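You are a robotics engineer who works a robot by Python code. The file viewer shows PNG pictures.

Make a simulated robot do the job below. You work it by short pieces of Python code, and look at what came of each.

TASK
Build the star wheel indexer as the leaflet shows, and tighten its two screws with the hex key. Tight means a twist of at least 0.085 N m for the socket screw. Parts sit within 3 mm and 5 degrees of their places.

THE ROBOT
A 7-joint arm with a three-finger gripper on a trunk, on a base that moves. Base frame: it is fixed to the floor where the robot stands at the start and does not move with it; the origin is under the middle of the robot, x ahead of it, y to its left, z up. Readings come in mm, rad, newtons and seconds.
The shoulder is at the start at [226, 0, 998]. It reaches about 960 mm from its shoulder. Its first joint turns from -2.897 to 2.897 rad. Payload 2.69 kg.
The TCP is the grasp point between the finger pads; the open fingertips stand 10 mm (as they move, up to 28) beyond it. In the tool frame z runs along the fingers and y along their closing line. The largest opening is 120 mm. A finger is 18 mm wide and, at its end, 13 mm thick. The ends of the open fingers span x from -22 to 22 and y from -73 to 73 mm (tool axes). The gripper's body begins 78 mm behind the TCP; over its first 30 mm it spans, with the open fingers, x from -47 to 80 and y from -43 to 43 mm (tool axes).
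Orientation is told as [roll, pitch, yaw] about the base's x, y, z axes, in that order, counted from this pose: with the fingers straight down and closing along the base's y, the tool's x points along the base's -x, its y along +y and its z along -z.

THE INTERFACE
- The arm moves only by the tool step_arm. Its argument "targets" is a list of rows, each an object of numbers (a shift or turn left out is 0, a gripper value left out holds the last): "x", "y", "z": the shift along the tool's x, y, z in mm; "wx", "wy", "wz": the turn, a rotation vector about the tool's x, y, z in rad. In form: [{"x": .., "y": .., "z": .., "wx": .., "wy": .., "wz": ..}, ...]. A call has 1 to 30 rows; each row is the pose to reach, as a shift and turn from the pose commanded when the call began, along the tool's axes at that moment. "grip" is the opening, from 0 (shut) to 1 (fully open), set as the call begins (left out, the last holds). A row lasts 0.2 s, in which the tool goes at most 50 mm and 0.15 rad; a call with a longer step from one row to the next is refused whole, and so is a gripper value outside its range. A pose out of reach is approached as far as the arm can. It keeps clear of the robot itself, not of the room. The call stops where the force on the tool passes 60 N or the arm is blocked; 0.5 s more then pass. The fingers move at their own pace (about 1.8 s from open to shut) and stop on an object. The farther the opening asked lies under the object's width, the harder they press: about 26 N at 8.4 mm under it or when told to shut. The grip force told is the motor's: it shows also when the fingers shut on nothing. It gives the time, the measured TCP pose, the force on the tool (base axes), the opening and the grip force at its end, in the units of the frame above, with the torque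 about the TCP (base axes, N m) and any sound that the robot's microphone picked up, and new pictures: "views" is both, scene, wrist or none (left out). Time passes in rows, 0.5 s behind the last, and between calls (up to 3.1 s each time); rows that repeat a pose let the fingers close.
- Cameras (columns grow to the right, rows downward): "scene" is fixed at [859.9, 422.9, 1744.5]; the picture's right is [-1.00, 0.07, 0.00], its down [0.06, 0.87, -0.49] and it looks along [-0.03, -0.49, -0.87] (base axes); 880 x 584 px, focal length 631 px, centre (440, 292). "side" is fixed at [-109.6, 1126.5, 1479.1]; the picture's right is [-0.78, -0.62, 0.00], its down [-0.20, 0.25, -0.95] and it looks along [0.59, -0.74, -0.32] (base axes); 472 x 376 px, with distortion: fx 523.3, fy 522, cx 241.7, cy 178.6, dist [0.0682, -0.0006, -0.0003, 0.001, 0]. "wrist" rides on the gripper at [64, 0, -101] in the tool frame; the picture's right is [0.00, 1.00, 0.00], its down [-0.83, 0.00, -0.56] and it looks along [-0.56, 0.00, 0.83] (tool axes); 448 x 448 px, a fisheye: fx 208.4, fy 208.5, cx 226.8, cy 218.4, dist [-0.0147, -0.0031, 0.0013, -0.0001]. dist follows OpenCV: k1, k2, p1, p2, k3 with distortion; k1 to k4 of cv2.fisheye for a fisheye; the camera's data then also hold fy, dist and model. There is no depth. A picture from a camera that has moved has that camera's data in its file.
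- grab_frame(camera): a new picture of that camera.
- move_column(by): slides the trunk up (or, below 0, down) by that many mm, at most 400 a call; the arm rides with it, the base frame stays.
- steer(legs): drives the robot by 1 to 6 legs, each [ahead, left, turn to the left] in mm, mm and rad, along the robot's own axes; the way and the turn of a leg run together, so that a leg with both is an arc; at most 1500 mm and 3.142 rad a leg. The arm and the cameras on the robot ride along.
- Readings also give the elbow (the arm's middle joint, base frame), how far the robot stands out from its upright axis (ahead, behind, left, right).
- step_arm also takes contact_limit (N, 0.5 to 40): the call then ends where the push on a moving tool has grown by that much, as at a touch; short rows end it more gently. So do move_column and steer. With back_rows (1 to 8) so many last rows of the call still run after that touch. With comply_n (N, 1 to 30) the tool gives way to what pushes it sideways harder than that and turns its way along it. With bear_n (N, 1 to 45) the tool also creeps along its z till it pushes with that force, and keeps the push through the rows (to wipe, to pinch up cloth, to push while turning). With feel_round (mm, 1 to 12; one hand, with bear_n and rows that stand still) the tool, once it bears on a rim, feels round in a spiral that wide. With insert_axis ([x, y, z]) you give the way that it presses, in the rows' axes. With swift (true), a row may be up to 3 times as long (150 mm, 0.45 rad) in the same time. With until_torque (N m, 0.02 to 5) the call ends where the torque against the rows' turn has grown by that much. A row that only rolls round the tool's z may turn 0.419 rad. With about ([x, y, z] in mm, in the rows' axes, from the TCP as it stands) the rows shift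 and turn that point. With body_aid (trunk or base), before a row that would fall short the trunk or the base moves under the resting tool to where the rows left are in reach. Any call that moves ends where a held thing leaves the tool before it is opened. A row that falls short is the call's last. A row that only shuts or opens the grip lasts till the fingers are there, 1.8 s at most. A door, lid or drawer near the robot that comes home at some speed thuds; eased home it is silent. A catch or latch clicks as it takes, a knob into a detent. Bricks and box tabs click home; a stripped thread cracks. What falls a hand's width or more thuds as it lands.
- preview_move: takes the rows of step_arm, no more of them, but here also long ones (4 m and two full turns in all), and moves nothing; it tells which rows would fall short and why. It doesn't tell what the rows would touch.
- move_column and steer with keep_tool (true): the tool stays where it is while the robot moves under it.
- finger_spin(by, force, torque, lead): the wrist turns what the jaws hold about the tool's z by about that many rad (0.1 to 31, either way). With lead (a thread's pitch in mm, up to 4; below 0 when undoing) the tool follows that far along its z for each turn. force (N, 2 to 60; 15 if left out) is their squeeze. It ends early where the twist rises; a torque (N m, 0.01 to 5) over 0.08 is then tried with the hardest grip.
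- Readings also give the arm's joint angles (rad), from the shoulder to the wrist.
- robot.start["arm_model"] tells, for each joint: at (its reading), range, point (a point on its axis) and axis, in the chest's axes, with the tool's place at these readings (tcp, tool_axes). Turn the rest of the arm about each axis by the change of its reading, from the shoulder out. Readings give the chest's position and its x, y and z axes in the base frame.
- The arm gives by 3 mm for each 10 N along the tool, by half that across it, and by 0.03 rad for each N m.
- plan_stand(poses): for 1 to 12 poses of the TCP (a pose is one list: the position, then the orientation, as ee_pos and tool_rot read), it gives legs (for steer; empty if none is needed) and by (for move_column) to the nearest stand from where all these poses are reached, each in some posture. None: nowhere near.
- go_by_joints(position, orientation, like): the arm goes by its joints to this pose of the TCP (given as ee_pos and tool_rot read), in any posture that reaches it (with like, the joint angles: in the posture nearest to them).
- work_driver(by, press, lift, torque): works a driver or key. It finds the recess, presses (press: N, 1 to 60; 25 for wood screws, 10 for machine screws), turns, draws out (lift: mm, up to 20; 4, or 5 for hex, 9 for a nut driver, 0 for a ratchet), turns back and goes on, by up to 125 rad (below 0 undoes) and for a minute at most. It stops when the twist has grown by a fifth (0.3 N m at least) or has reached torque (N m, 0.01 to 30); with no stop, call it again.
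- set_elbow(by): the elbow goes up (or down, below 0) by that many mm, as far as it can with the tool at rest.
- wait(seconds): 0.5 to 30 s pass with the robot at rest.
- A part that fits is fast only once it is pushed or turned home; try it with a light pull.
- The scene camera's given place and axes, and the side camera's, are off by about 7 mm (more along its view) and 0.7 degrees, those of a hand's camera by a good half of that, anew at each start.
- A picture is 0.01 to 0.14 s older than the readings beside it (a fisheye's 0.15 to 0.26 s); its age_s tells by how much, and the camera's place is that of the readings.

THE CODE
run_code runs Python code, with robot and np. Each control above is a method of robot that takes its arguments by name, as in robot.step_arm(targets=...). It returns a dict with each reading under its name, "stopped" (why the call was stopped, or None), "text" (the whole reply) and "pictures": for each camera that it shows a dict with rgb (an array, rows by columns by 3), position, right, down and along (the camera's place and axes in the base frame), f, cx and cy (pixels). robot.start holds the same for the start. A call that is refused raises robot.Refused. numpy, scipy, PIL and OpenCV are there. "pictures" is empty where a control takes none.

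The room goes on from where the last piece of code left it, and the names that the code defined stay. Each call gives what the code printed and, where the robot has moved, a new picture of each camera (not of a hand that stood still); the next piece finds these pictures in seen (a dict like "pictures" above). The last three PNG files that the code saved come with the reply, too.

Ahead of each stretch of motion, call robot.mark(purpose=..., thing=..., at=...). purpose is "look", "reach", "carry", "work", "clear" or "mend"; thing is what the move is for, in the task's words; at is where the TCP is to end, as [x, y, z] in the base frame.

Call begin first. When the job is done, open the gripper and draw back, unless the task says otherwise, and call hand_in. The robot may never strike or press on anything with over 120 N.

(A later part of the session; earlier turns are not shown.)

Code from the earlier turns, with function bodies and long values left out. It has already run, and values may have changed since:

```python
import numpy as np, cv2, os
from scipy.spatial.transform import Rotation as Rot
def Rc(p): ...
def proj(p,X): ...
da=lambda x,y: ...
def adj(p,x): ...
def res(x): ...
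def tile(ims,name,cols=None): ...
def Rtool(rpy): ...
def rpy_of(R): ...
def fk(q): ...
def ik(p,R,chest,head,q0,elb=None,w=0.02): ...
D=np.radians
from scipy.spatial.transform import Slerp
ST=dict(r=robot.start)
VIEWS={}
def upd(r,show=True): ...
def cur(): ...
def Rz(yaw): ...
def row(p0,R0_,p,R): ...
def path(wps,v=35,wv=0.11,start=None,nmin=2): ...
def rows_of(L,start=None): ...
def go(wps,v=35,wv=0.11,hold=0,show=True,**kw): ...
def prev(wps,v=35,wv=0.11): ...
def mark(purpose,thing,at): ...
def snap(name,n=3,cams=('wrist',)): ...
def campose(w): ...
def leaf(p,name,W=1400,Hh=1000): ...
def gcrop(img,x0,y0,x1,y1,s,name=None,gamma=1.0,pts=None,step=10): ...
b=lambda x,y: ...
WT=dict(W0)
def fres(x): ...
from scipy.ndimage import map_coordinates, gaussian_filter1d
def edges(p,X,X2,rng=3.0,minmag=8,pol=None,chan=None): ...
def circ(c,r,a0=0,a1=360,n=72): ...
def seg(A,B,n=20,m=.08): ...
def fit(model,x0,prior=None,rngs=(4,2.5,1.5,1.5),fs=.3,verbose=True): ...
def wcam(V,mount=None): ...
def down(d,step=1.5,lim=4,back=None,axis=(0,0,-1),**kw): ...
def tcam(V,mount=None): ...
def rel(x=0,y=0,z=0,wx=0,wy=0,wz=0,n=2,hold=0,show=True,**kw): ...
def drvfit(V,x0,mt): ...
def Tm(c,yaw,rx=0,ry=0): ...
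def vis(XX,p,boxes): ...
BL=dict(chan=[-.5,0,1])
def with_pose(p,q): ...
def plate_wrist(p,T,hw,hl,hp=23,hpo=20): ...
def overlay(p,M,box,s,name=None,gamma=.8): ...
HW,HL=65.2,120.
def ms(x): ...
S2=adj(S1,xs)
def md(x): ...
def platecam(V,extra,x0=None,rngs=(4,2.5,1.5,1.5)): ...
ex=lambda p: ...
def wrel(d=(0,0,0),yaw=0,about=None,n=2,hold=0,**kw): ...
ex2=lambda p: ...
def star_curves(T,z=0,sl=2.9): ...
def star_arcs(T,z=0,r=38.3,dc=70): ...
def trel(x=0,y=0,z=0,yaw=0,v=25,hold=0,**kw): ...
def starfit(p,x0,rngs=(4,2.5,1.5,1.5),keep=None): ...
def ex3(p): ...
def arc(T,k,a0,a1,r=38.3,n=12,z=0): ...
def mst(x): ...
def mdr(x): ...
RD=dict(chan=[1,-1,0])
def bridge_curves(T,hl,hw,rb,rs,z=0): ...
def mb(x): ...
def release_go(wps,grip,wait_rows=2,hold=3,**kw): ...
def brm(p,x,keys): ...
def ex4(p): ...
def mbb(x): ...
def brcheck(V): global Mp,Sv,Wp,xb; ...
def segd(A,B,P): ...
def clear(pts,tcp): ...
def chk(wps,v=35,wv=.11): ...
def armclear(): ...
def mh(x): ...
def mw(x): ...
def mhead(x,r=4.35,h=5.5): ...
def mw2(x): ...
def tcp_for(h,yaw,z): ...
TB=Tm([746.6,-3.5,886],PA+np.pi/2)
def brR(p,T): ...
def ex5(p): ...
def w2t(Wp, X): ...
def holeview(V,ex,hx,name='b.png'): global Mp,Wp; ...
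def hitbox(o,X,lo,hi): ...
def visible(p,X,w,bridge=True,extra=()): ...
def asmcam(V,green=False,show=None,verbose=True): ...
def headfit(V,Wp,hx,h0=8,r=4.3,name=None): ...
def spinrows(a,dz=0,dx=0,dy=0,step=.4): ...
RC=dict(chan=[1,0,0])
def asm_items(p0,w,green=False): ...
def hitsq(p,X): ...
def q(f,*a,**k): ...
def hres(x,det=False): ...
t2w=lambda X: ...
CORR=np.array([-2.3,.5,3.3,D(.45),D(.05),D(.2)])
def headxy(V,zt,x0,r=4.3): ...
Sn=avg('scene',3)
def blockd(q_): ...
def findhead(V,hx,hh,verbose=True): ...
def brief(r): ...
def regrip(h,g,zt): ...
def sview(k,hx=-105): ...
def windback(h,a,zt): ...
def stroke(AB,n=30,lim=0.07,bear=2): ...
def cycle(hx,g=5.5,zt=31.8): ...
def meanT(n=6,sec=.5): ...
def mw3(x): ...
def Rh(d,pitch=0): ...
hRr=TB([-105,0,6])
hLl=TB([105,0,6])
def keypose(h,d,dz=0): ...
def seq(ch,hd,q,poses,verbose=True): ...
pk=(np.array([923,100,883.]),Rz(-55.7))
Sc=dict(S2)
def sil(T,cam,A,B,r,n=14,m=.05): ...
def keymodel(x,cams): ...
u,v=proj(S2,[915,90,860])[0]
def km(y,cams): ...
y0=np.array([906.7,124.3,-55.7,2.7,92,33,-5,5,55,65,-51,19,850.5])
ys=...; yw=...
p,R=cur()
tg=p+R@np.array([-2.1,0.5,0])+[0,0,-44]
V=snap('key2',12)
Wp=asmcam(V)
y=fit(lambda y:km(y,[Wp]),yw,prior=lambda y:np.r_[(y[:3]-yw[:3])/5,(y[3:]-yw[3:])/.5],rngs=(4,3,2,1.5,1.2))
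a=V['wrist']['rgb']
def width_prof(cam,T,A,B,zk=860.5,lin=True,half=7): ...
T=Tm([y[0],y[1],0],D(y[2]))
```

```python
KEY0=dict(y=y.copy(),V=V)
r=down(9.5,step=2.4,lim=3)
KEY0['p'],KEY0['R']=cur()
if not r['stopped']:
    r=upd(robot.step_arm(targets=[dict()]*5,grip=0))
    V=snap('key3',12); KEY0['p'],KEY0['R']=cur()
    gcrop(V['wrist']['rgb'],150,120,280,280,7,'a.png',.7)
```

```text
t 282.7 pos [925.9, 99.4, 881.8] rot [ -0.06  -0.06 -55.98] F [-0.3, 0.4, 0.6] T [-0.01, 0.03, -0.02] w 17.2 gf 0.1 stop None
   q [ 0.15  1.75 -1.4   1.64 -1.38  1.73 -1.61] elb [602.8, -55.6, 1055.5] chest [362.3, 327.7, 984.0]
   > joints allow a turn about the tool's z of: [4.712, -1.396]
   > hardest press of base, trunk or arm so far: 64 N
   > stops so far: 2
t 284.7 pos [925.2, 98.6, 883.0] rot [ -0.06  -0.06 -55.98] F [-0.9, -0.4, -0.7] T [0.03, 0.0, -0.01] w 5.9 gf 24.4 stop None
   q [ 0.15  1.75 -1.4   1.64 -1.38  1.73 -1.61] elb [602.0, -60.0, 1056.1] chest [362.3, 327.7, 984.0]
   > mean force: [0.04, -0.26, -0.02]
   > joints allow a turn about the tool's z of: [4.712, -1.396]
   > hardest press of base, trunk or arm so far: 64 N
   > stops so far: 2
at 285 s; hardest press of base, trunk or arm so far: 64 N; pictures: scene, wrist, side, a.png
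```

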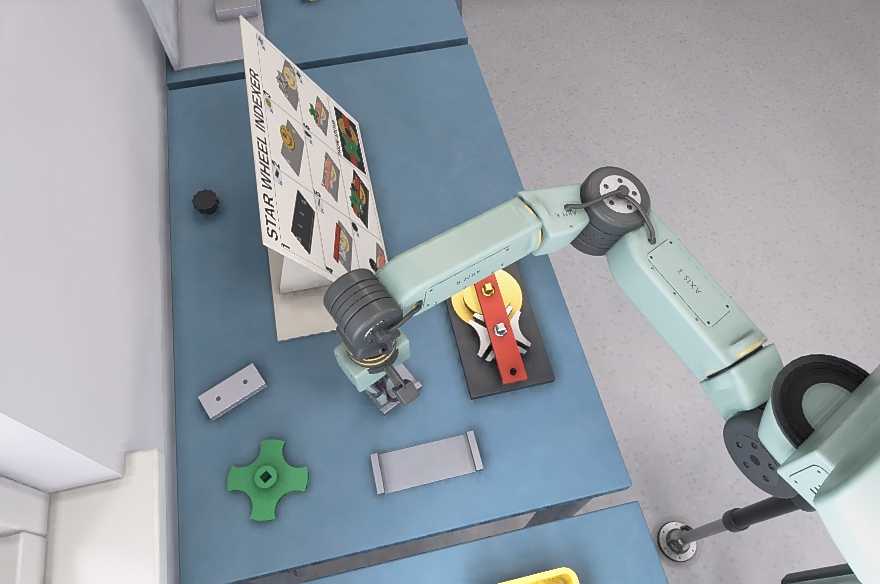

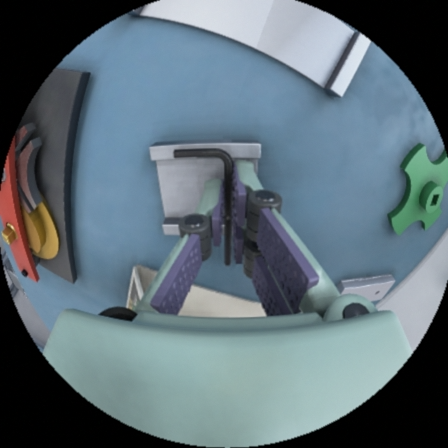

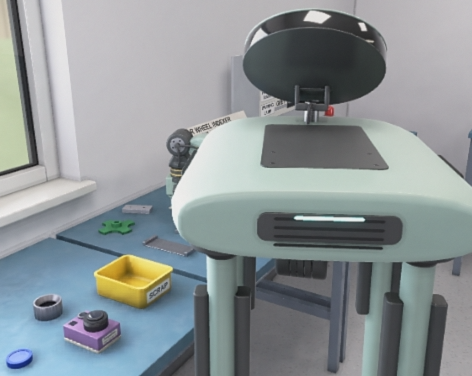

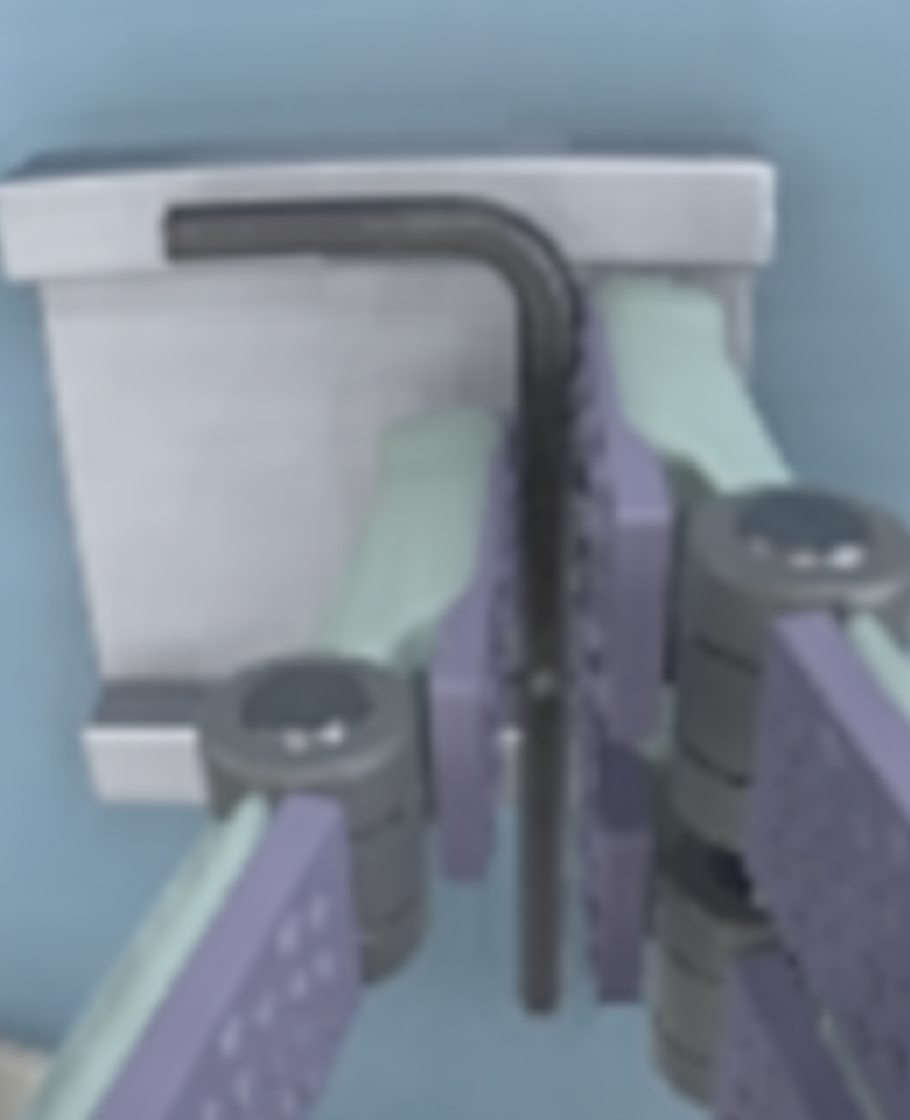

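```python
V=VIEWS['key3']; Wp=asmcam(V)
y3=fit(lambda y:km(y,[Wp]),y,prior=lambda z:np.r_[(z[:3]-y[:3])/5,(z[3:]-y[3:])/.3],rngs=(3,2,1.5,1.2)); print(np.round(y3,2))
T=Tm([y3[0],y3[1],0],D(y3[2]))
for nm,X in(('corner',[0,0,860.5]),('tip',[y3[4],0,860.5]),('short',[0,-y3[5],860.5])): print(nm,T(np.array(X,float)),w2t(Wp,T(np.array(X,float))))
def stand(bx,by,h,z=985):
    return np.array([bx+124*np.cos(h),by+124*np.sin(h),z]),h
q0=np.array(ST['r']['joint angles'])
gw=(np.array([1084.7,219.4,885]),Rz(-40))
P1=[cur(),(pk[0]+[0,0,80],pk[1]),keypose(hLl,62.6,30),keypose(hLl,62.6),keypose(hLl,40),keypose(hLl,20),keypose(hLl,5),keypose(hLl,-5),keypose(hLl,20,40),keypose(hRr,51.3,30),keypose(hRr,51.3),keypose(hRr,20),keypose(hRr,-15),(pk[0]+[0,0,80],pk[1]),pk,gw]
for st in((276,536,-.966,985),(276,536,-.966,1030),(240,500,-.80,1030),(200,450,-.55,1030)):
    print(st); ch,hd=stand(*st); o=seq(ch,hd,q0,P1)
```

```text
5 21.46]
tip [962.13  50.63 860.5 ] [-61.63   0.63  20.95]
short [882.35 108.91 860.5 ] [ 31.22 -33.14  21.73]
(276, 536, -0.966, 985)
[925.  99. 883.] e 0.0 [ 0.2   1.74 -1.42  1.41 -1.42  1.74 -1.9 ] elb [ 575.   40. 1052.] wr [ 925.   99. 1118.] blk 118.8
[923. 100. 963.] e 0.0 [ 0.17  1.85 -1.35  1.3  -1.35  1.85 -1.94] elb [ 580.   55. 1092.] wr [ 923.  100. 1198.] blk 111.6
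[721.  83. 983.] e 0.0 [ 0.96  1.14 -1.17  1.72 -0.45  1.49 -1.14] elb [317.  29. 846.] wr [ 613. -126.  983.] blk 140.1
[721.  83. 953.] e 0.0 [ 0.98  1.09 -1.21  1.72 -0.48  1.51 -1.18] elb [315.  37. 831.] wr [ 613. -126.  953.] blk 142.7
[715.  87. 953.] e 0.0 [ 1.26  1.01 -1.28  2.04 -0.67  1.13 -1.04] elb [242.  85. 802.] wr [535. -64. 953.] blk 143.6
[712.  93. 953.] e 0.0 [ 1.5   1.02 -1.42  2.32 -0.91  0.75 -0.85] elb [185. 131. 800.] wr [491.  13. 953.] blk 140.9
[711.  99. 953.] e 0.0 [ 1.63  1.21 -1.58  2.53 -1.2   0.34 -0.56] elb [134. 146. 859.] wr [476.  78. 953.] blk 124.7
[711. 102. 953.] e 23.8 [ 1.6   1.52 -1.69  2.57 -0.76 -0.06 -0.94] elb [121. 127. 963.] wr [481.  93. 949.] blk 97.7
[712.  93. 993.] e 0.0 [ 1.49  1.31 -1.43  2.33 -0.55  0.58 -1.05] elb [154. 105. 898.] wr [491.  13. 993.] blk 116.7
[ 750. -123.  983.] e 0.0 [ 0.7   1.43 -1.24  0.83 -0.3   1.78 -1.43] elb [403.  -8. 945.] wr [ 603. -307.  983.] blk 127.8
[ 750. -123.  953.] e 0.0 [ 0.7   1.39 -1.26  0.82 -0.33  1.79 -1.47] elb [403.  -6. 930.] wr [ 603. -307.  953.] blk 130.4
[ 744. -114.  953.] e 0.0 [ 1.15  1.26 -1.33  1.57 -0.47  0.99 -1.3 ] elb [255.  38. 883.] wr [ 523. -195.  953.] blk 126.8
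[ 743. -102.  953.] e 0.0 [ 1.39  1.52 -1.63  2.13 -0.59 -0.04 -1.06] elb [173.  74. 963.] wr [516. -41. 953.] blk 100.0
[923. 100. 963.] e 0.0 [ 0.18  2.1  -1.68  1.3  -1.03  1.61 -2.03] elb [ 563.   82. 1165.] wr [ 923.  100. 1198.] blk 92.3
[923. 100. 883.] e 0.0 [ 0.2   2.02 -1.75  1.42 -1.1   1.48 -1.98] elb [ 563.   64. 1135.] wr [ 923.  100. 1118.] blk 98.7
[1085.  219.  885.] e 0.0 [-0.47  1.86 -1.84  0.62 -1.19  1.65 -2.34] elb [ 725.  216. 1078.] wr [1085.  220. 1120.] blk 104.8
(276, 536, -0.966, 1030)
[925.  99. 883.] e 0.0 [ 0.21  1.69 -1.47  1.45 -1.47  1.68 -1.89] elb [ 572.   35. 1076.] wr [ 925.   99. 1118.] blk 122.4
[923. 100. 963.] e 0.0 [ 0.19  1.79 -1.39  1.37 -1.38  1.79 -1.91] elb [ 575.   45. 1115.] wr [ 923.  100. 1198.] blk 115.4
[721.  83. 983.] e 0.0 [ 0.99  1.08 -1.24  1.72 -0.49  1.51 -1.21] elb [312.  40. 871.] wr [ 613. -126.  983.] blk 143.3
[721.  83. 953.] e 0.0 [ 1.01  1.04 -1.28  1.7  -0.53  1.53 -1.25] elb [311.  48. 857.] wr [ 613. -126.  953.] blk 145.7
[715.  87. 953.] e 0.0 [ 1.3   0.94 -1.37  2.02 -0.71  1.16 -1.12] elb [241. 102. 825.] wr [535. -64. 953.] blk 147.8
[712.  93. 953.] e 0.0 [ 1.56  0.93 -1.53  2.3  -0.96  0.8  -0.94] elb [188. 156. 815.] wr [491.  13. 953.] blk 147.4
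[711.  99. 953.] e 0.0 [ 1.69  1.05 -1.7   2.5  -1.27  0.44 -0.67] elb [145. 177. 848.] wr [476.  78. 953.] blk 137.9
[711. 102. 953.] e 15.8 [ 1.72  1.02 -1.76  2.57 -1.76  0.36 -0.26] elb [145. 188. 837.] wr [479. 104. 947.] blk 140.2
[712.  93. 993.] e 0.0 [ 1.49  0.93 -1.39  2.32 -1.    0.83 -0.79] elb [200. 140. 819.] wr [491.  13. 993.] blk 147.5
[ 750. -123.  983.] e 0.0 [ 0.66  1.29 -1.05  0.81 -0.53  1.83 -1.41] elb [415.   0. 946.] wr [ 603. -307.  983.] blk 138.2
[ 750. -123.  953.] e 0.0 [ 0.65  1.25 -1.06  0.79 -0.55  1.84 -1.46] elb [417.   3. 934.] wr [ 603. -307.  953.] blk 140.4
[ 744. -114.  953.] e 0.0 [ 1.09  1.01 -1.14  1.55 -0.79  1.12 -1.19] elb [287.  60. 851.] wr [ 523. -195.  953.] blk 146.3
[ 743. -102.  953.] e 0.0 [ 1.4   0.99 -1.46  2.11 -1.72  0.39 -0.29] elb [211. 114. 837.] wr [516. -41. 953.] blk 143.4
[923. 100. 963.] e 0.0 [ 0.2   1.82 -1.43  1.37 -1.35  1.76 -1.92] elb [ 573.   46. 1124.] wr [ 923.  100. 1198.] blk 113.3
[923. 100. 883.] e 0.0 [ 0.22  1.72 -1.51  1.46 -1.43  1.65 -1.89] elb [ 569.   35. 1085.] wr [ 923.  100. 1118.] blk 120.2
[1085.  219.  885.] e 0.0 [-0.42  1.71 -1.57  0.71 -1.48  1.68 -2.28] elb [ 726.  196. 1079.] wr [1085.  219. 1120.] blk 116.9
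(240, 500, -0.8, 1030)
[925.  99. 883.] e 0.0 [ 0.35  1.69 -1.47  1.44 -1.47  1.68 -1.87] elb [ 573.   27. 1075.] wr [ 925.   99. 1118.] blk 120.0
[923. 100. 963.] e 0.0 [ 0.33  1.79 -1.39  1.37 -1.39  1.79 -1.89] elb [ 577.   38. 1115.] wr [ 923.  100. 1198.] blk 113.2
[721.  83. 983.] e 0.0 [ 1.15  1.06 -1.23  1.75 -0.52  1.48 -1.19] elb [309.  30. 864.] wr [ 613. -126.  983.] blk 141.8
[721.  83. 953.] e 0.0 [ 1.16  1.02 -1.27  1.73 -0.55  1.5  -1.23] elb [308.  38. 850.] wr [ 613. -126.  953.] blk 144.4
[715.  87. 953.] e 0.0 [ 1.46  0.92 -1.37  2.05 -0.75  1.14 -1.09] elb [238.  93. 817.] wr [535. -64. 953.] blk 148.3
[712.  93. 953.] e 0.0 [ 1.72  0.91 -1.54  2.33 -1.01  0.79 -0.9 ] elb [186. 145. 809.] wr [491.  13. 953.] blk 148.8
[711.  99. 953.] e 0.0 [ 1.85  1.04 -1.71  2.53 -1.38  0.43 -0.58] elb [142. 162. 842.] wr [476.  78. 953.] blk 139.2
[711. 102. 953.] e 23.1 [ 1.88  0.91 -1.76  2.57 -1.79  0.45 -0.28] elb [159. 184. 805.] wr [481.  96. 943.] blk 148.3
[712.  93. 993.] e 0.0 [ 1.64  0.9  -1.39  2.35 -1.06  0.82 -0.74] elb [200. 128. 812.] wr [491.  13. 993.] blk 149.1
[ 750. -123.  983.] e 0.0 [ 0.84  1.25 -1.03  0.89 -0.55  1.79 -1.38] elb [402. -10. 935.] wr [ 603. -307.  983.] blk 135.3
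[ 750. -123.  953.] e 0.0 [ 0.84  1.22 -1.05  0.87 -0.57  1.8  -1.43] elb [404.  -6. 923.] wr [ 603. -307.  953.] blk 137.7
[ 744. -114.  953.] e 0.0 [ 1.25  0.98 -1.13  1.59 -0.83  1.1  -1.15] elb [282.  52. 842.] wr [ 523. -195.  953.] blk 145.8
[ 743. -102.  953.] e 0.0 [ 1.55  0.9  -1.42  2.14 -1.83  0.47 -0.25] elb [220. 111. 811.] wr [516. -41. 953.] blk 149.1
[923. 100. 963.] e 0.0 [ 0.33  1.8  -1.41  1.37 -1.37  1.77 -1.89] elb [ 576.   38. 1119.] wr [ 923.  100. 1198.] blk 112.1
[923. 100. 883.] e 0.0 [ 0.36  1.7  -1.49  1.45 -1.45  1.67 -1.87] elb [ 571.   27. 1079.] wr [ 923.  100. 1118.] blk 118.9
[1085.  219.  885.] e 0.0 [-0.3   1.7  -1.55  0.65 -1.51  1.69 -2.29] elb [ 726.  199. 1077.] wr [1085.  220. 1120.] blk 120.2
(200, 450, -0.55, 1030)
[925.  99. 883.] e 0.0 [ 0.58  1.68 -1.47  1.43 -1.48  1.69 -1.86] elb [ 574.   24. 1073.] wr [ 925.   99. 1118.] blk 113.8
[923. 100. 963.] e 0.0 [ 0.56  1.79 -1.39  1.36 -1.39  1.79 -1.88] elb [ 578.   34. 1113.] wr [ 923.  100. 1198.] blk 107.1
[721.  83. 983.] e 0.0 [ 1.39  1.04 -1.22  1.76 -0.54  1.47 -1.17] elb [309.  25. 859.] wr [ 613. -126.  983.] blk 139.8
[721.  83. 953.] e 0.0 [ 1.4   1.   -1.26  1.75 -0.57  1.49 -1.21] elb [307.  34. 845.] wr [ 613. -126.  953.] blk 142.8
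[715.  87. 953.] e 0.0 [ 1.7   0.9  -1.36  2.07 -0.78  1.13 -1.07] elb [239.  88. 812.] wr [535. -64. 953.] blk 149.4
[712.  93. 953.] e 0.0 [ 1.96  0.88 -1.54  2.35 -1.06  0.79 -0.86] elb [187. 139. 803.] wr [491.  13. 953.] blk 150.4
[711.  99. 953.] e 0.0 [ 2.09  0.99 -1.71  2.54 -1.47  0.46 -0.51] elb [146. 158. 829.] wr [476.  78. 953.] blk 142.5
[711. 102. 953.] e 26.4 [ 2.13  0.83 -1.76  2.57 -1.82  0.52 -0.29] elb [171. 186. 783.] wr [483.  92. 942.] blk 153.8
[712.  93. 993.] e 0.0 [ 1.88  0.88 -1.38  2.37 -1.11  0.82 -0.7 ] elb [202. 122. 805.] wr [491.  13. 993.] blk 150.9
[ 750. -123.  983.] e 0.0 [ 1.09  1.24 -1.01  0.93 -0.57  1.77 -1.36] elb [396. -15. 929.] wr [ 603. -307.  983.] blk 129.8
[ 750. -123.  953.] e 0.0 [ 1.09  1.2  -1.03  0.91 -0.59  1.78 -1.41] elb [398. -11. 917.] wr [ 603. -307.  953.] blk 132.5
[ 744. -114.  953.] e 0.0 [ 1.49  0.96 -1.12  1.61 -0.86  1.1  -1.13] elb [281.  48. 836.] wr [ 523. -195.  953.] blk 145.3
[ 743. -102.  953.] e 0.0 [ 1.78  0.84 -1.38  2.16 -1.88  0.52 -0.24] elb [228. 111. 796.] wr [516. -41. 953.] blk 153.2
[923. 100. 963.] e 0.0 [ 0.56  1.79 -1.39  1.36 -1.39  1.79 -1.88] elb [ 577.   35. 1115.] wr [ 923.  100. 1198.] blk 106.5
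[923. 100. 883.] e 0.0 [ 0.59  1.69 -1.47  1.44 -1.47  1.68 -1.86] elb [ 572.   23. 1075.] wr [ 923.  100. 1118.] blk 113.1
[1085.  219.  885.] e 0.0 [-0.09  1.7  -1.54  0.6  -1.52  1.69 -2.3 ] elb [ 726.  204. 1076.] wr [1085.  220. 1120.] blk 123.2
at 285 s; hardest press of base, trunk or arm so far: 64 N; pictures: none, as the robot has not moved
```

```python
PP=[keypose(hLl,62.6),keypose(hLl,30),keypose(hLl,3),keypose(hRr,51.3),keypose(hRr,0),pk,gw]
try: print(robot.plan_stand(poses=[[float(a) for a in np.r_[p,rpy_of(R)]] for p,R in PP])['text'])
except Exception as e: print(e)
sh=np.array([-17,107,0.])
pL,RL=keypose(hLl,62.6,48)
W=[((924,99,925),Rz(-56)),((880,70,975),Slerp([0,1],Rot.from_matrix([Rz(-56),RL]))(.25).as_matrix()),(pL-sh,RL)]
chk(W); prev(W)
print(rpy_of(RL))
```

```text
solution.py:74: UserWarning: Gimbal lock detected. Setting third angle to zero since it is not possible to uniquely determine all angles.
legs: None
by: None
[924.  99. 923.] 0.0 [ 0.14  1.81 -1.35  1.59 -1.33  1.78 -1.63] [ 606.  -51. 1075.] [363. 161. 114.]
[909.  90. 956.] 0.0 [ 0.2   1.78 -1.26  1.54 -1.19  1.8  -1.59] [ 586.  -64. 1069.] [378. 160. 110.]
[884.  73. 973.] 0.0 [ 0.3   1.72 -1.18  1.53 -1.06  1.81 -1.54] [ 555.  -83. 1051.] [398. 182. 110.]
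[862.  58. 981.] 0.0 [ 0.39  1.65 -1.14  1.53 -0.95  1.79 -1.48] [ 525.  -98. 1026.] [414. 207. 117.]
[841.  44. 987.] 0.0 [ 0.48  1.56 -1.1   1.54 -0.85  1.76 -1.42] [ 494. -108.  997.] [433. 231. 128.]
[819.  30. 993.] 0.0 [ 0.57  1.47 -1.08  1.57 -0.75  1.72 -1.35] [ 462. -113.  965.] [454. 254. 142.]
[797.  15. 997.] 0.0 [ 0.66  1.38 -1.06  1.6  -0.66  1.67 -1.27] [ 429. -113.  932.] [475. 276. 159.]
[775.  -0. 999.] 0.0 [ 0.75  1.28 -1.06  1.64 -0.58  1.61 -1.19] [ 396. -105.  897.] [496. 297. 178.]
[ 752.  -16. 1001.] 0.0 [ 0.86  1.18 -1.07  1.69 -0.51  1.55 -1.11] [363. -90. 861.] [515. 316. 198.]
[ 738.  -24. 1001.] 0.0 [ 0.92  1.12 -1.08  1.72 -0.48  1.5  -1.07] [345. -79. 840.] [525. 327. 209.]
20 every row is in reach
[2.05 1.57 0.  ]
at 285 s; hardest press of base, trunk or arm so far: 64 N; pictures: scene, wrist, side
```

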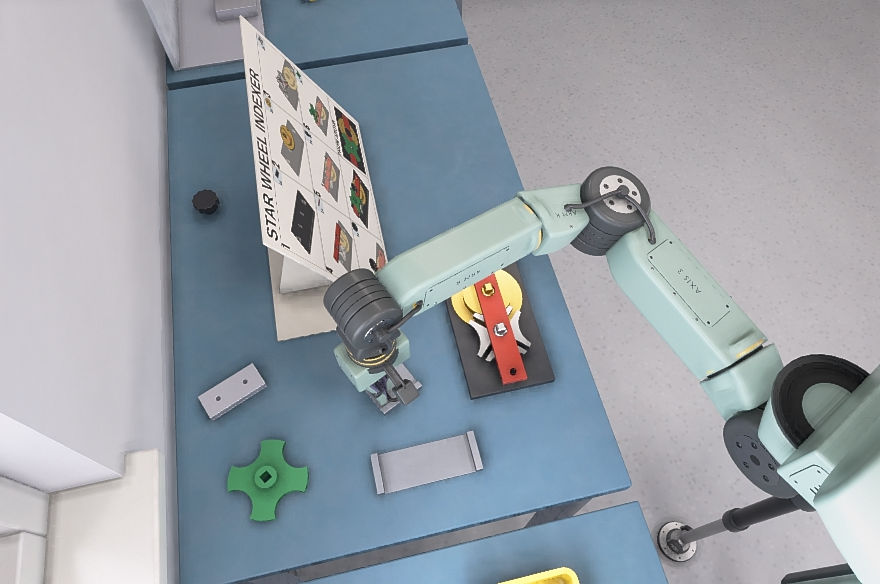

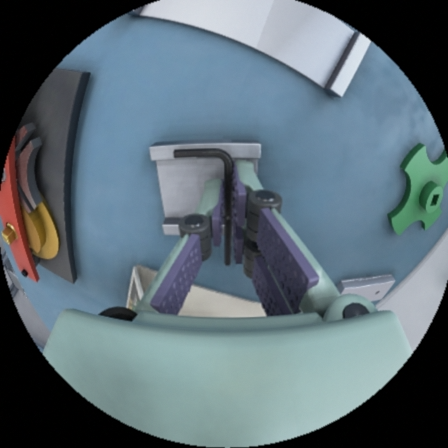

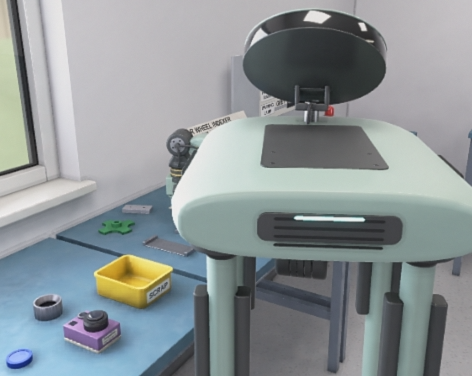

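```python
import warnings; warnings.filterwarnings('ignore')
def ps(PP):
    r=robot.plan_stand(poses=[[float(a) for a in np.r_[p,rpy_of(R)]] for p,R in PP]); out=r['text'].replace('\n',' ')
    if r.get('legs') is not None:
        x,y,h=293,429.1,-.966
        for a,l,t in r['legs']:
            hh=h+t/2; x+=a*np.cos(hh)-l*np.sin(hh); y+=a*np.sin(hh)+l*np.cos(hh); h+=t
        out+=f' -> base {x:.0f},{y:.0f},{h:.2f} shoulder {x+226*np.cos(h):.0f},{y+226*np.sin(h):.0f}'
    print(out)
ps([keypose(hLl,62.6),keypose(hLl,30)])
ps([keypose(hLl,62.6),keypose(hLl,15)])
ps([keypose(hLl,62.6),keypose(hLl,5)])
ps([keypose(hLl,62.6),keypose(hLl,5),keypose(hRr,51.3),keypose(hRr,0)])
ps([keypose(hLl,62.6),keypose(hLl,5),keypose(hRr,51.3),keypose(hRr,0),pk])
ps([keypose(hLl,62.6),keypose(hLl,15),keypose(hRr,51.3),keypose(hRr,0),pk,gw])
ps([gw])
```

```text
legs: [] by: 0.0 -> base 293,429,-0.97 shoulder 422,243
legs: [[-75.0, 0.0, 0.0]] by: 0.0 -> base 250,491,-0.97 shoulder 379,305
legs: [[-75.0, 75.0, 0.0]] by: 0.0 -> base 312,533,-0.97 shoulder 441,348
legs: [[75.0, -75.0, 0.0]] by: -300.0 -> base 274,325,-0.97 shoulder 402,139
legs: [[-75.0, 75.0, 0.0]] by: 0.0 -> base 312,533,-0.97 shoulder 441,348
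legs: [[-75.0, 75.0, 0.0]] by: 0.0 -> base 312,533,-0.97 shoulder 441,348
legs: [[75.0, -75.0, 0.0], [0.0, 0.0, 0.524]] by: 0.0 -> base 274,325,-0.44 shoulder 478,228
at 285 s; hardest press of base, trunk or arm so far: 64 N; pictures: scene, wrist, side
```

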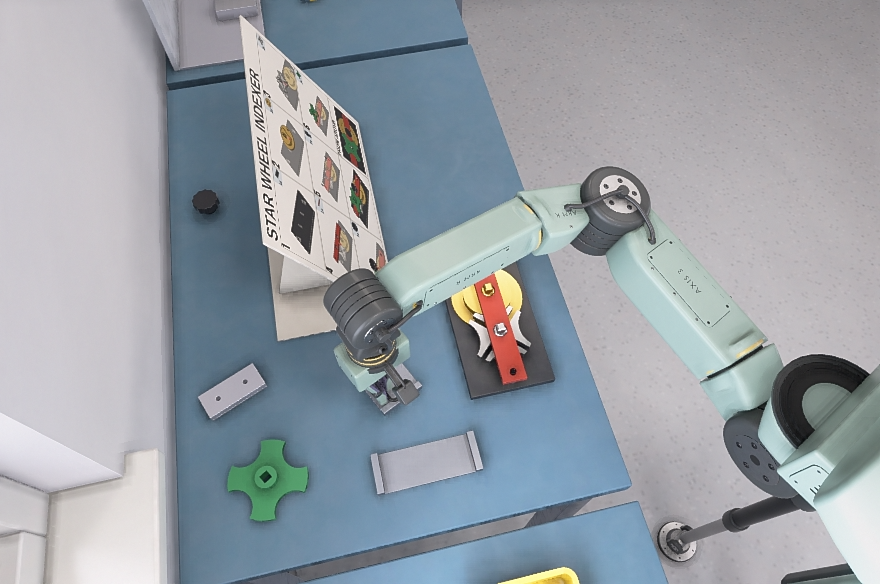

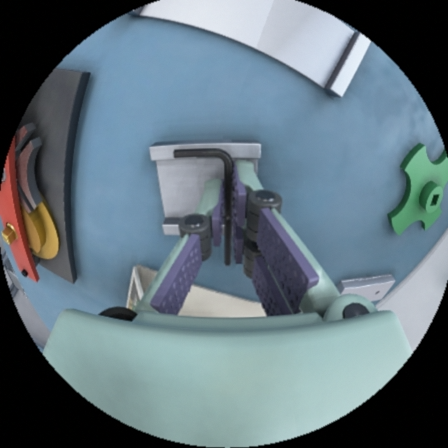

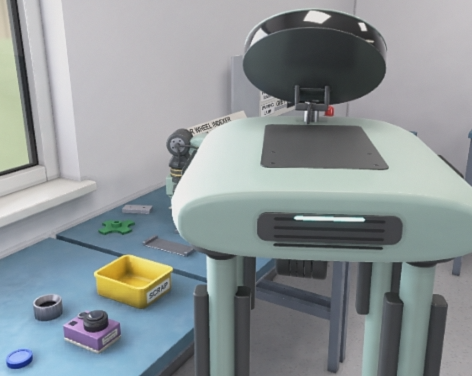

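```python
sh=np.array([7,111,0.])
pL,RL=keypose(hLl,62.6,48)
W=[((925,99,925),Rz(-56)),((880,70,975),Slerp([0,1],Rot.from_matrix([Rz(-56),RL]))(.25).as_matrix()),(pL-sh,RL)]
mark('carry','hex key',pL)
r=go(W,v=30,wv=.1)
if not r['stopped']:
    r=upd(robot.steer(legs=[[-87.4,69,0]])); print(r['text'].split('\n')[11:13])
    V=snap('key4',10,cams=('wrist','scene'))
    gcrop(V['wrist']['rgb'],150,120,300,320,5,'a.png',.7)
```

```text
t 289.6 pos [715.1, -29.8, 1000.7] rot [119.23  89.9    2.35] F [0.8, 0.6, -0.7] T [-0.03, -0.03, -0.01] w 5.9 gf 25.3 stop None
   q [ 0.99  1.14 -1.13  1.74 -0.42  1.52 -1.1 ] elb [320.8, -75.9, 849.3] chest [363.7, 327.8, 985.0]
   > joints allow a turn about the tool's z of: [5.061, -2.269]
   > hardest press of base, trunk or arm so far: 64 N
   > stops so far: 2
t 291.0 pos [721.5, 79.5, 1001.7] rot [ 82.74  89.9  -34.38] F [0.0, 0.8, -0.1] T [0.01, 0.03, -0.02] w 5.9 gf 25.0 stop None
   q [ 0.99  1.14 -1.13  1.74 -0.42  1.53 -1.1 ] elb [326.4, 30.5, 850.4] chest [369.3, 435.4, 984.4]
   > hardest press of base, trunk or arm so far: 64 N
   > stops so far: 2
['stands out: [792.0, 306.0, 306.0, 340.0]', 'chest position: [369.3, 435.4, 984.4]']
at 291 s; hardest press of base, trunk or arm so far: 64 N; pictures: scene, wrist, side, a.png
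```

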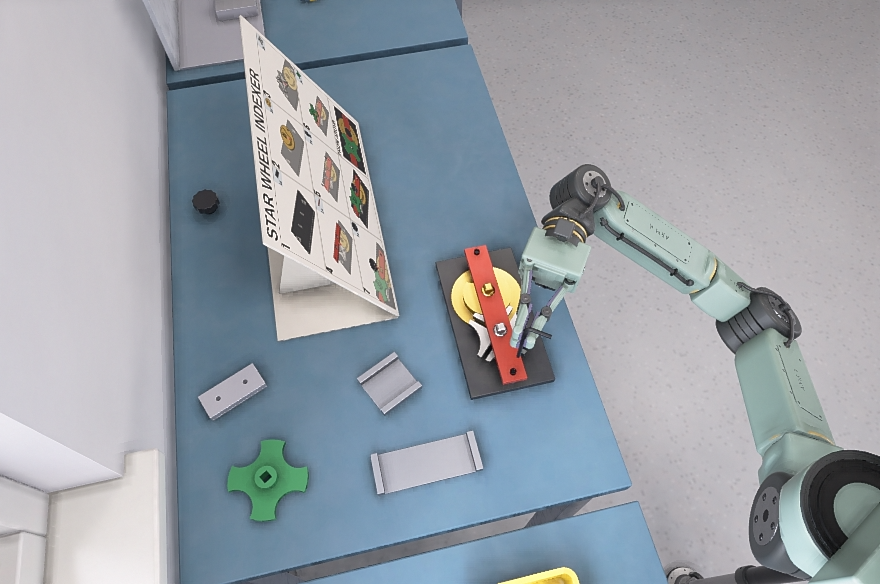

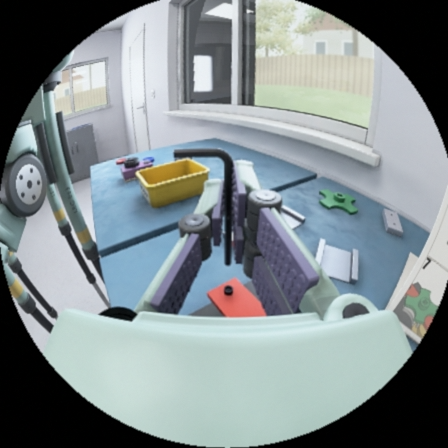

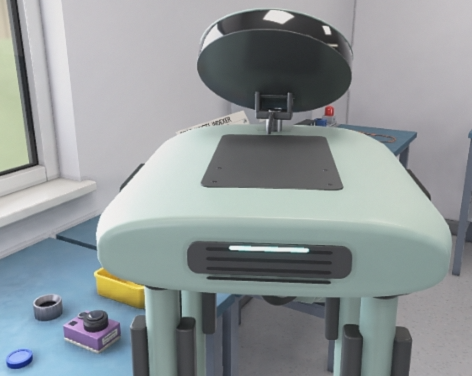

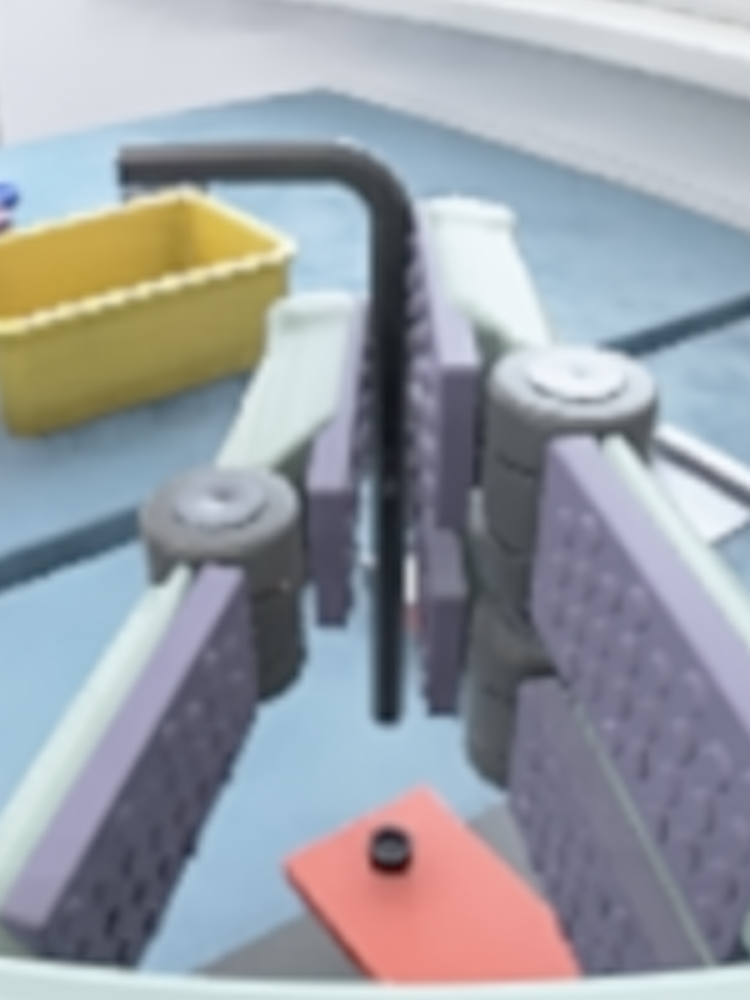

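```python
V=VIEWS['key4']; Wp=asmcam(V,show='a.png')
TIP=np.array([-61.63,0.63,20.95]); COR=np.array([31.4,0.6,21.46])
def t2w(Wp,X): return Wp['position']+Rc(Wp).T@(Rc(WT)@(np.asarray(X,float)-WT['position']))
print('tip',t2w(Wp,TIP),'corner',t2w(Wp,COR),'head in hand',w2t(Wp,hLl), 'nominal',V['p']+V['R']@TIP)
Sn=dict(S2); Sn['rgb']=V['scene']['rgb']
u,v=proj(S2,t2w(Wp,TIP))[0]
K=np.array([t2w(Wp,TIP+(COR-TIP)*t) for t in np.linspace(0,1,12)]+[t2w(Wp,COR+[0,-33.7*t,0]) for t in np.linspace(0,1,6)])
gcrop(Sn['rgb'],u-30,v-40,u+40,v+30,12,'b.png',.7,pts=[(proj(S2,K),(255,0,255)),(proj(S2,circ(hLl,5,n=12)[0]),(0,255,0))])
gcrop(V['wrist']['rgb'],205,250,255,310,14,'c.png',.6,pts=[(proj(Wp,K),(255,0,255)),(proj(Wp,circ(hLl,4.7,n=24)[0]),(0,255,0))])
```

```text
Traceback (most recent call last):
  File "code91", line 1, in <module>
    V=VIEWS['key4']; Wp=asmcam(V,show='a.png')
                        ~~~~~~^^^^^^^^^^^^^^^^
  File "code52", line 42, in asmcam
    x=fit(m,x,prior=lambda x:np.r_[(x[:3]-x0[:3])/2.5,(x[3:]-x0[3:])/.005],rngs=rngs,verbose=verbose and len(rngs)>2)
  File "code11", line 30, in fit
    s=least_squares(f,x,x_scale='jac'); x=s.x
  File "code11", line 28, in f
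    r=np.concatenate(r); r=np.sign(r)*fs*np.sqrt(np.log1p((r/fs)**2))
ValueError: need at least one array to concatenate
at 291 s; hardest press of base, trunk or arm so far: 64 N; pictures: none, as the robot has not moved
```

```python
print(CORR,HW,HL,RC)
Wn=wcam(V)
ed=[TB(seg([-116.7,s*17.9,0],[116.7,s*17.9,0],60,.02))[0] for s in(-1,1)]+[TB(seg([116.7,-17.9,0],[116.7,17.9,0],10))[0],TB(seg([HL,-HW,-28],[HL,HW,-28],26))[0]]+[TB(seg([-HL,s*HW,-28],[HL,s*HW,-28],50))[0] for s in(-1,1)]
gcrop(V['wrist']['rgb'],130,180,370,330,5,'a.png',.7,pts=[(proj(Wn,np.vstack(ed)),(255,0,255))])
```

```text
[-2.3   0.5   3.3   0.01  0.    0.  ] 65.2 120.0 {'chan': [1, 0, 0]}
at 291 s; hardest press of base, trunk or arm so far: 64 N; pictures: a.png
```

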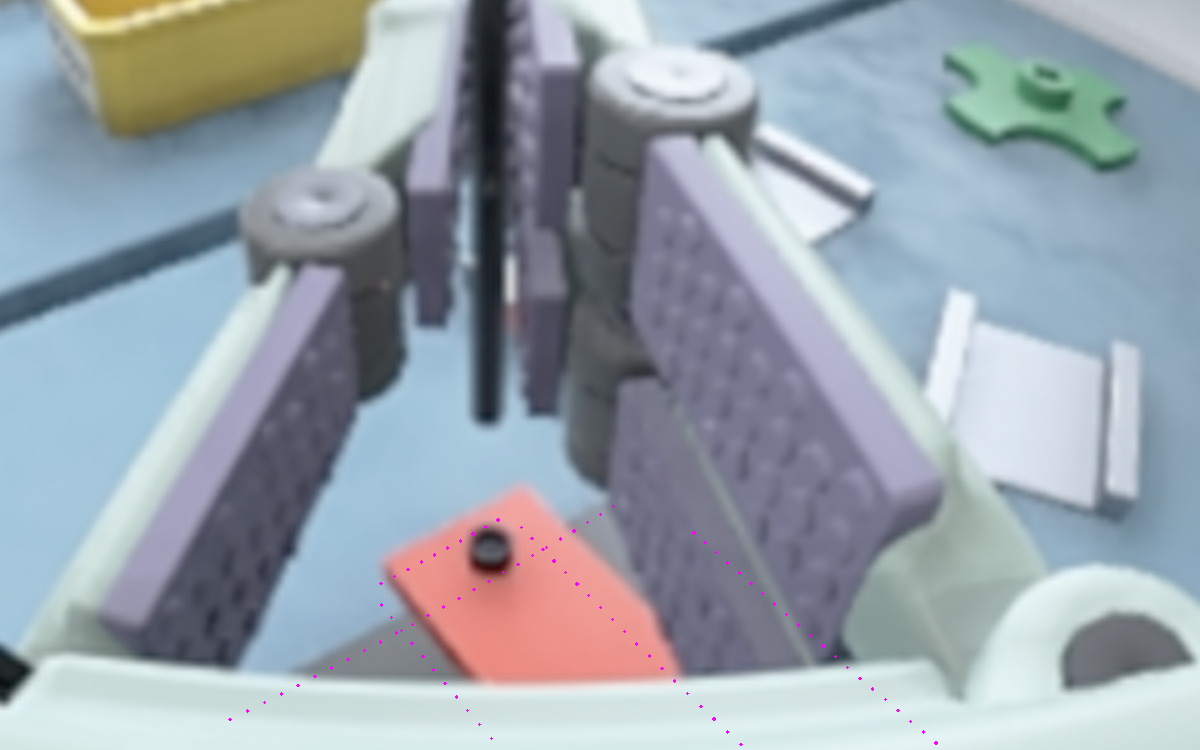

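```python
POLY=np.array([(182,311),(204,263),(214,252),(240,266),(242,273),(250,280),(250,289),(263,312)],np.float32)
def free(uv): return np.array([cv2.pointPolygonTest(POLY,(float(a),float(b)),False)>=0 and not(abs(a-227.5)<5 and b<268) for a,b in uv])
def lev_items(p0):
    c=TB.R.T@(p0['position']-TB.c); it=[]; loc=lambda Y:(Y-TB.c)@TB.R
    def add(XX,o,low=False):
        ok=free(proj(p0,XX[0]))
        if low: ok&=~hitbox(loc(p0['position']),loc(XX[0]),[-119,-20,-28],[119,20,.5])
        for h in(hLl,hRr): ok&=~hitbox(p0['position'],XX[0],h-[7,7,6],h+[7,7,1])
        if ok.sum()>1: it.append(((XX[0][ok],XX[1][ok]),o))
    for s in(-1,1):
        n=s*c[1]>17.9
        add(TB(seg([-116.7,s*17.9,-8 if n else 0],[116.7,s*17.9,-8 if n else 0],150,.01)),RD)
        n=s*c[0]>116.7; add(TB(seg([s*116.7,-17.9,-8 if n else 0],[s*116.7,17.9,-8 if n else 0],20,.08)),RD)
        add(TB(seg([s*HL,-HW,-28 if s*c[0]<HL else -38],[s*HL,HW,-28 if s*c[0]<HL else -38],60,.03)),BL,True)
    return it
def levcam(V,h,show=None,x0=None):
    Ww=wcam(V); R=V['R']; xp=np.r_[R@CORR[:3],R@CORR[3:]]; x=xp.copy()
    if x0 is not None: x[:3]=x0[:3]
    for rngs in((6,4),(2,1.5,1.2)):
        it=lev_items(adj(Ww,x)); m=lambda x:[(adj(Ww,x),XX,o) for XX,o in it]
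        x=fit(m,x,prior=lambda x:np.r_[(x[:3]-xp[:3])/[8,8,3],(x[3:]-xp[3:])/.005],rngs=rngs,verbose=len(rngs)>2)
    print('corr',x[:3],np.degrees(R.T@x[3:]),'sd',fit.sd[:3]); levcam.x=x
    if show: overlay(V['wrist'],m(x),(170,235,280,320),10,show)
    return adj(Ww,x)
def t2w(Wp,X): return Wp['position']+Rc(Wp).T@(Rc(WT)@(np.asarray(X,float)-WT['position']))
TIP=np.array([-61.63,0.63,20.95]); COR=np.array([31.4,0.6,21.46])
def keyviews(V,Wp,h):
    print('tip',t2w(Wp,TIP),'corner',t2w(Wp,COR),'head in hand',w2t(Wp,h),'head-tip',w2t(Wp,h)-TIP)
    u,v=proj(S2,t2w(Wp,TIP))[0]
    K=np.array([t2w(Wp,TIP+(COR-TIP)*t) for t in np.linspace(0,1,12)]+[t2w(Wp,COR+[0,-33.7*t,0]) for t in np.linspace(0,1,6)])
    gcrop(V['scene']['rgb'],u-25,v-35,u+35,v+25,14,'b.png',.7,pts=[(proj(S2,K),(255,0,255)),(proj(S2,circ(h,5,n=12)[0]),(0,255,0))])
    gcrop(V['wrist']['rgb'],205,250,255,300,16,'c.png',.6,pts=[(proj(Wp,K),(255,0,255)),(proj(Wp,circ(h,4.7,n=24)[0]),(0,255,0))])
Wp=levcam(V,hLl,'a.png',x0=[-6,2,0]); keyviews(V,Wp,hLl)
```

```text
n 65 rms px 0.1554030027481832
corr [-4.54 -6.86 -3.72] [0.35 0.5  0.55] sd [1.01 0.98 0.79]
tip [725.92  92.81 937.42] corner [ 726.41   92.25 1030.44] head in hand [-107.11    1.87   29.38] head-tip [-45.48   1.24   8.43]
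at 291 s; hardest press of base, trunk or arm so far: 64 N; pictures: a.png, b.png, c.png
```

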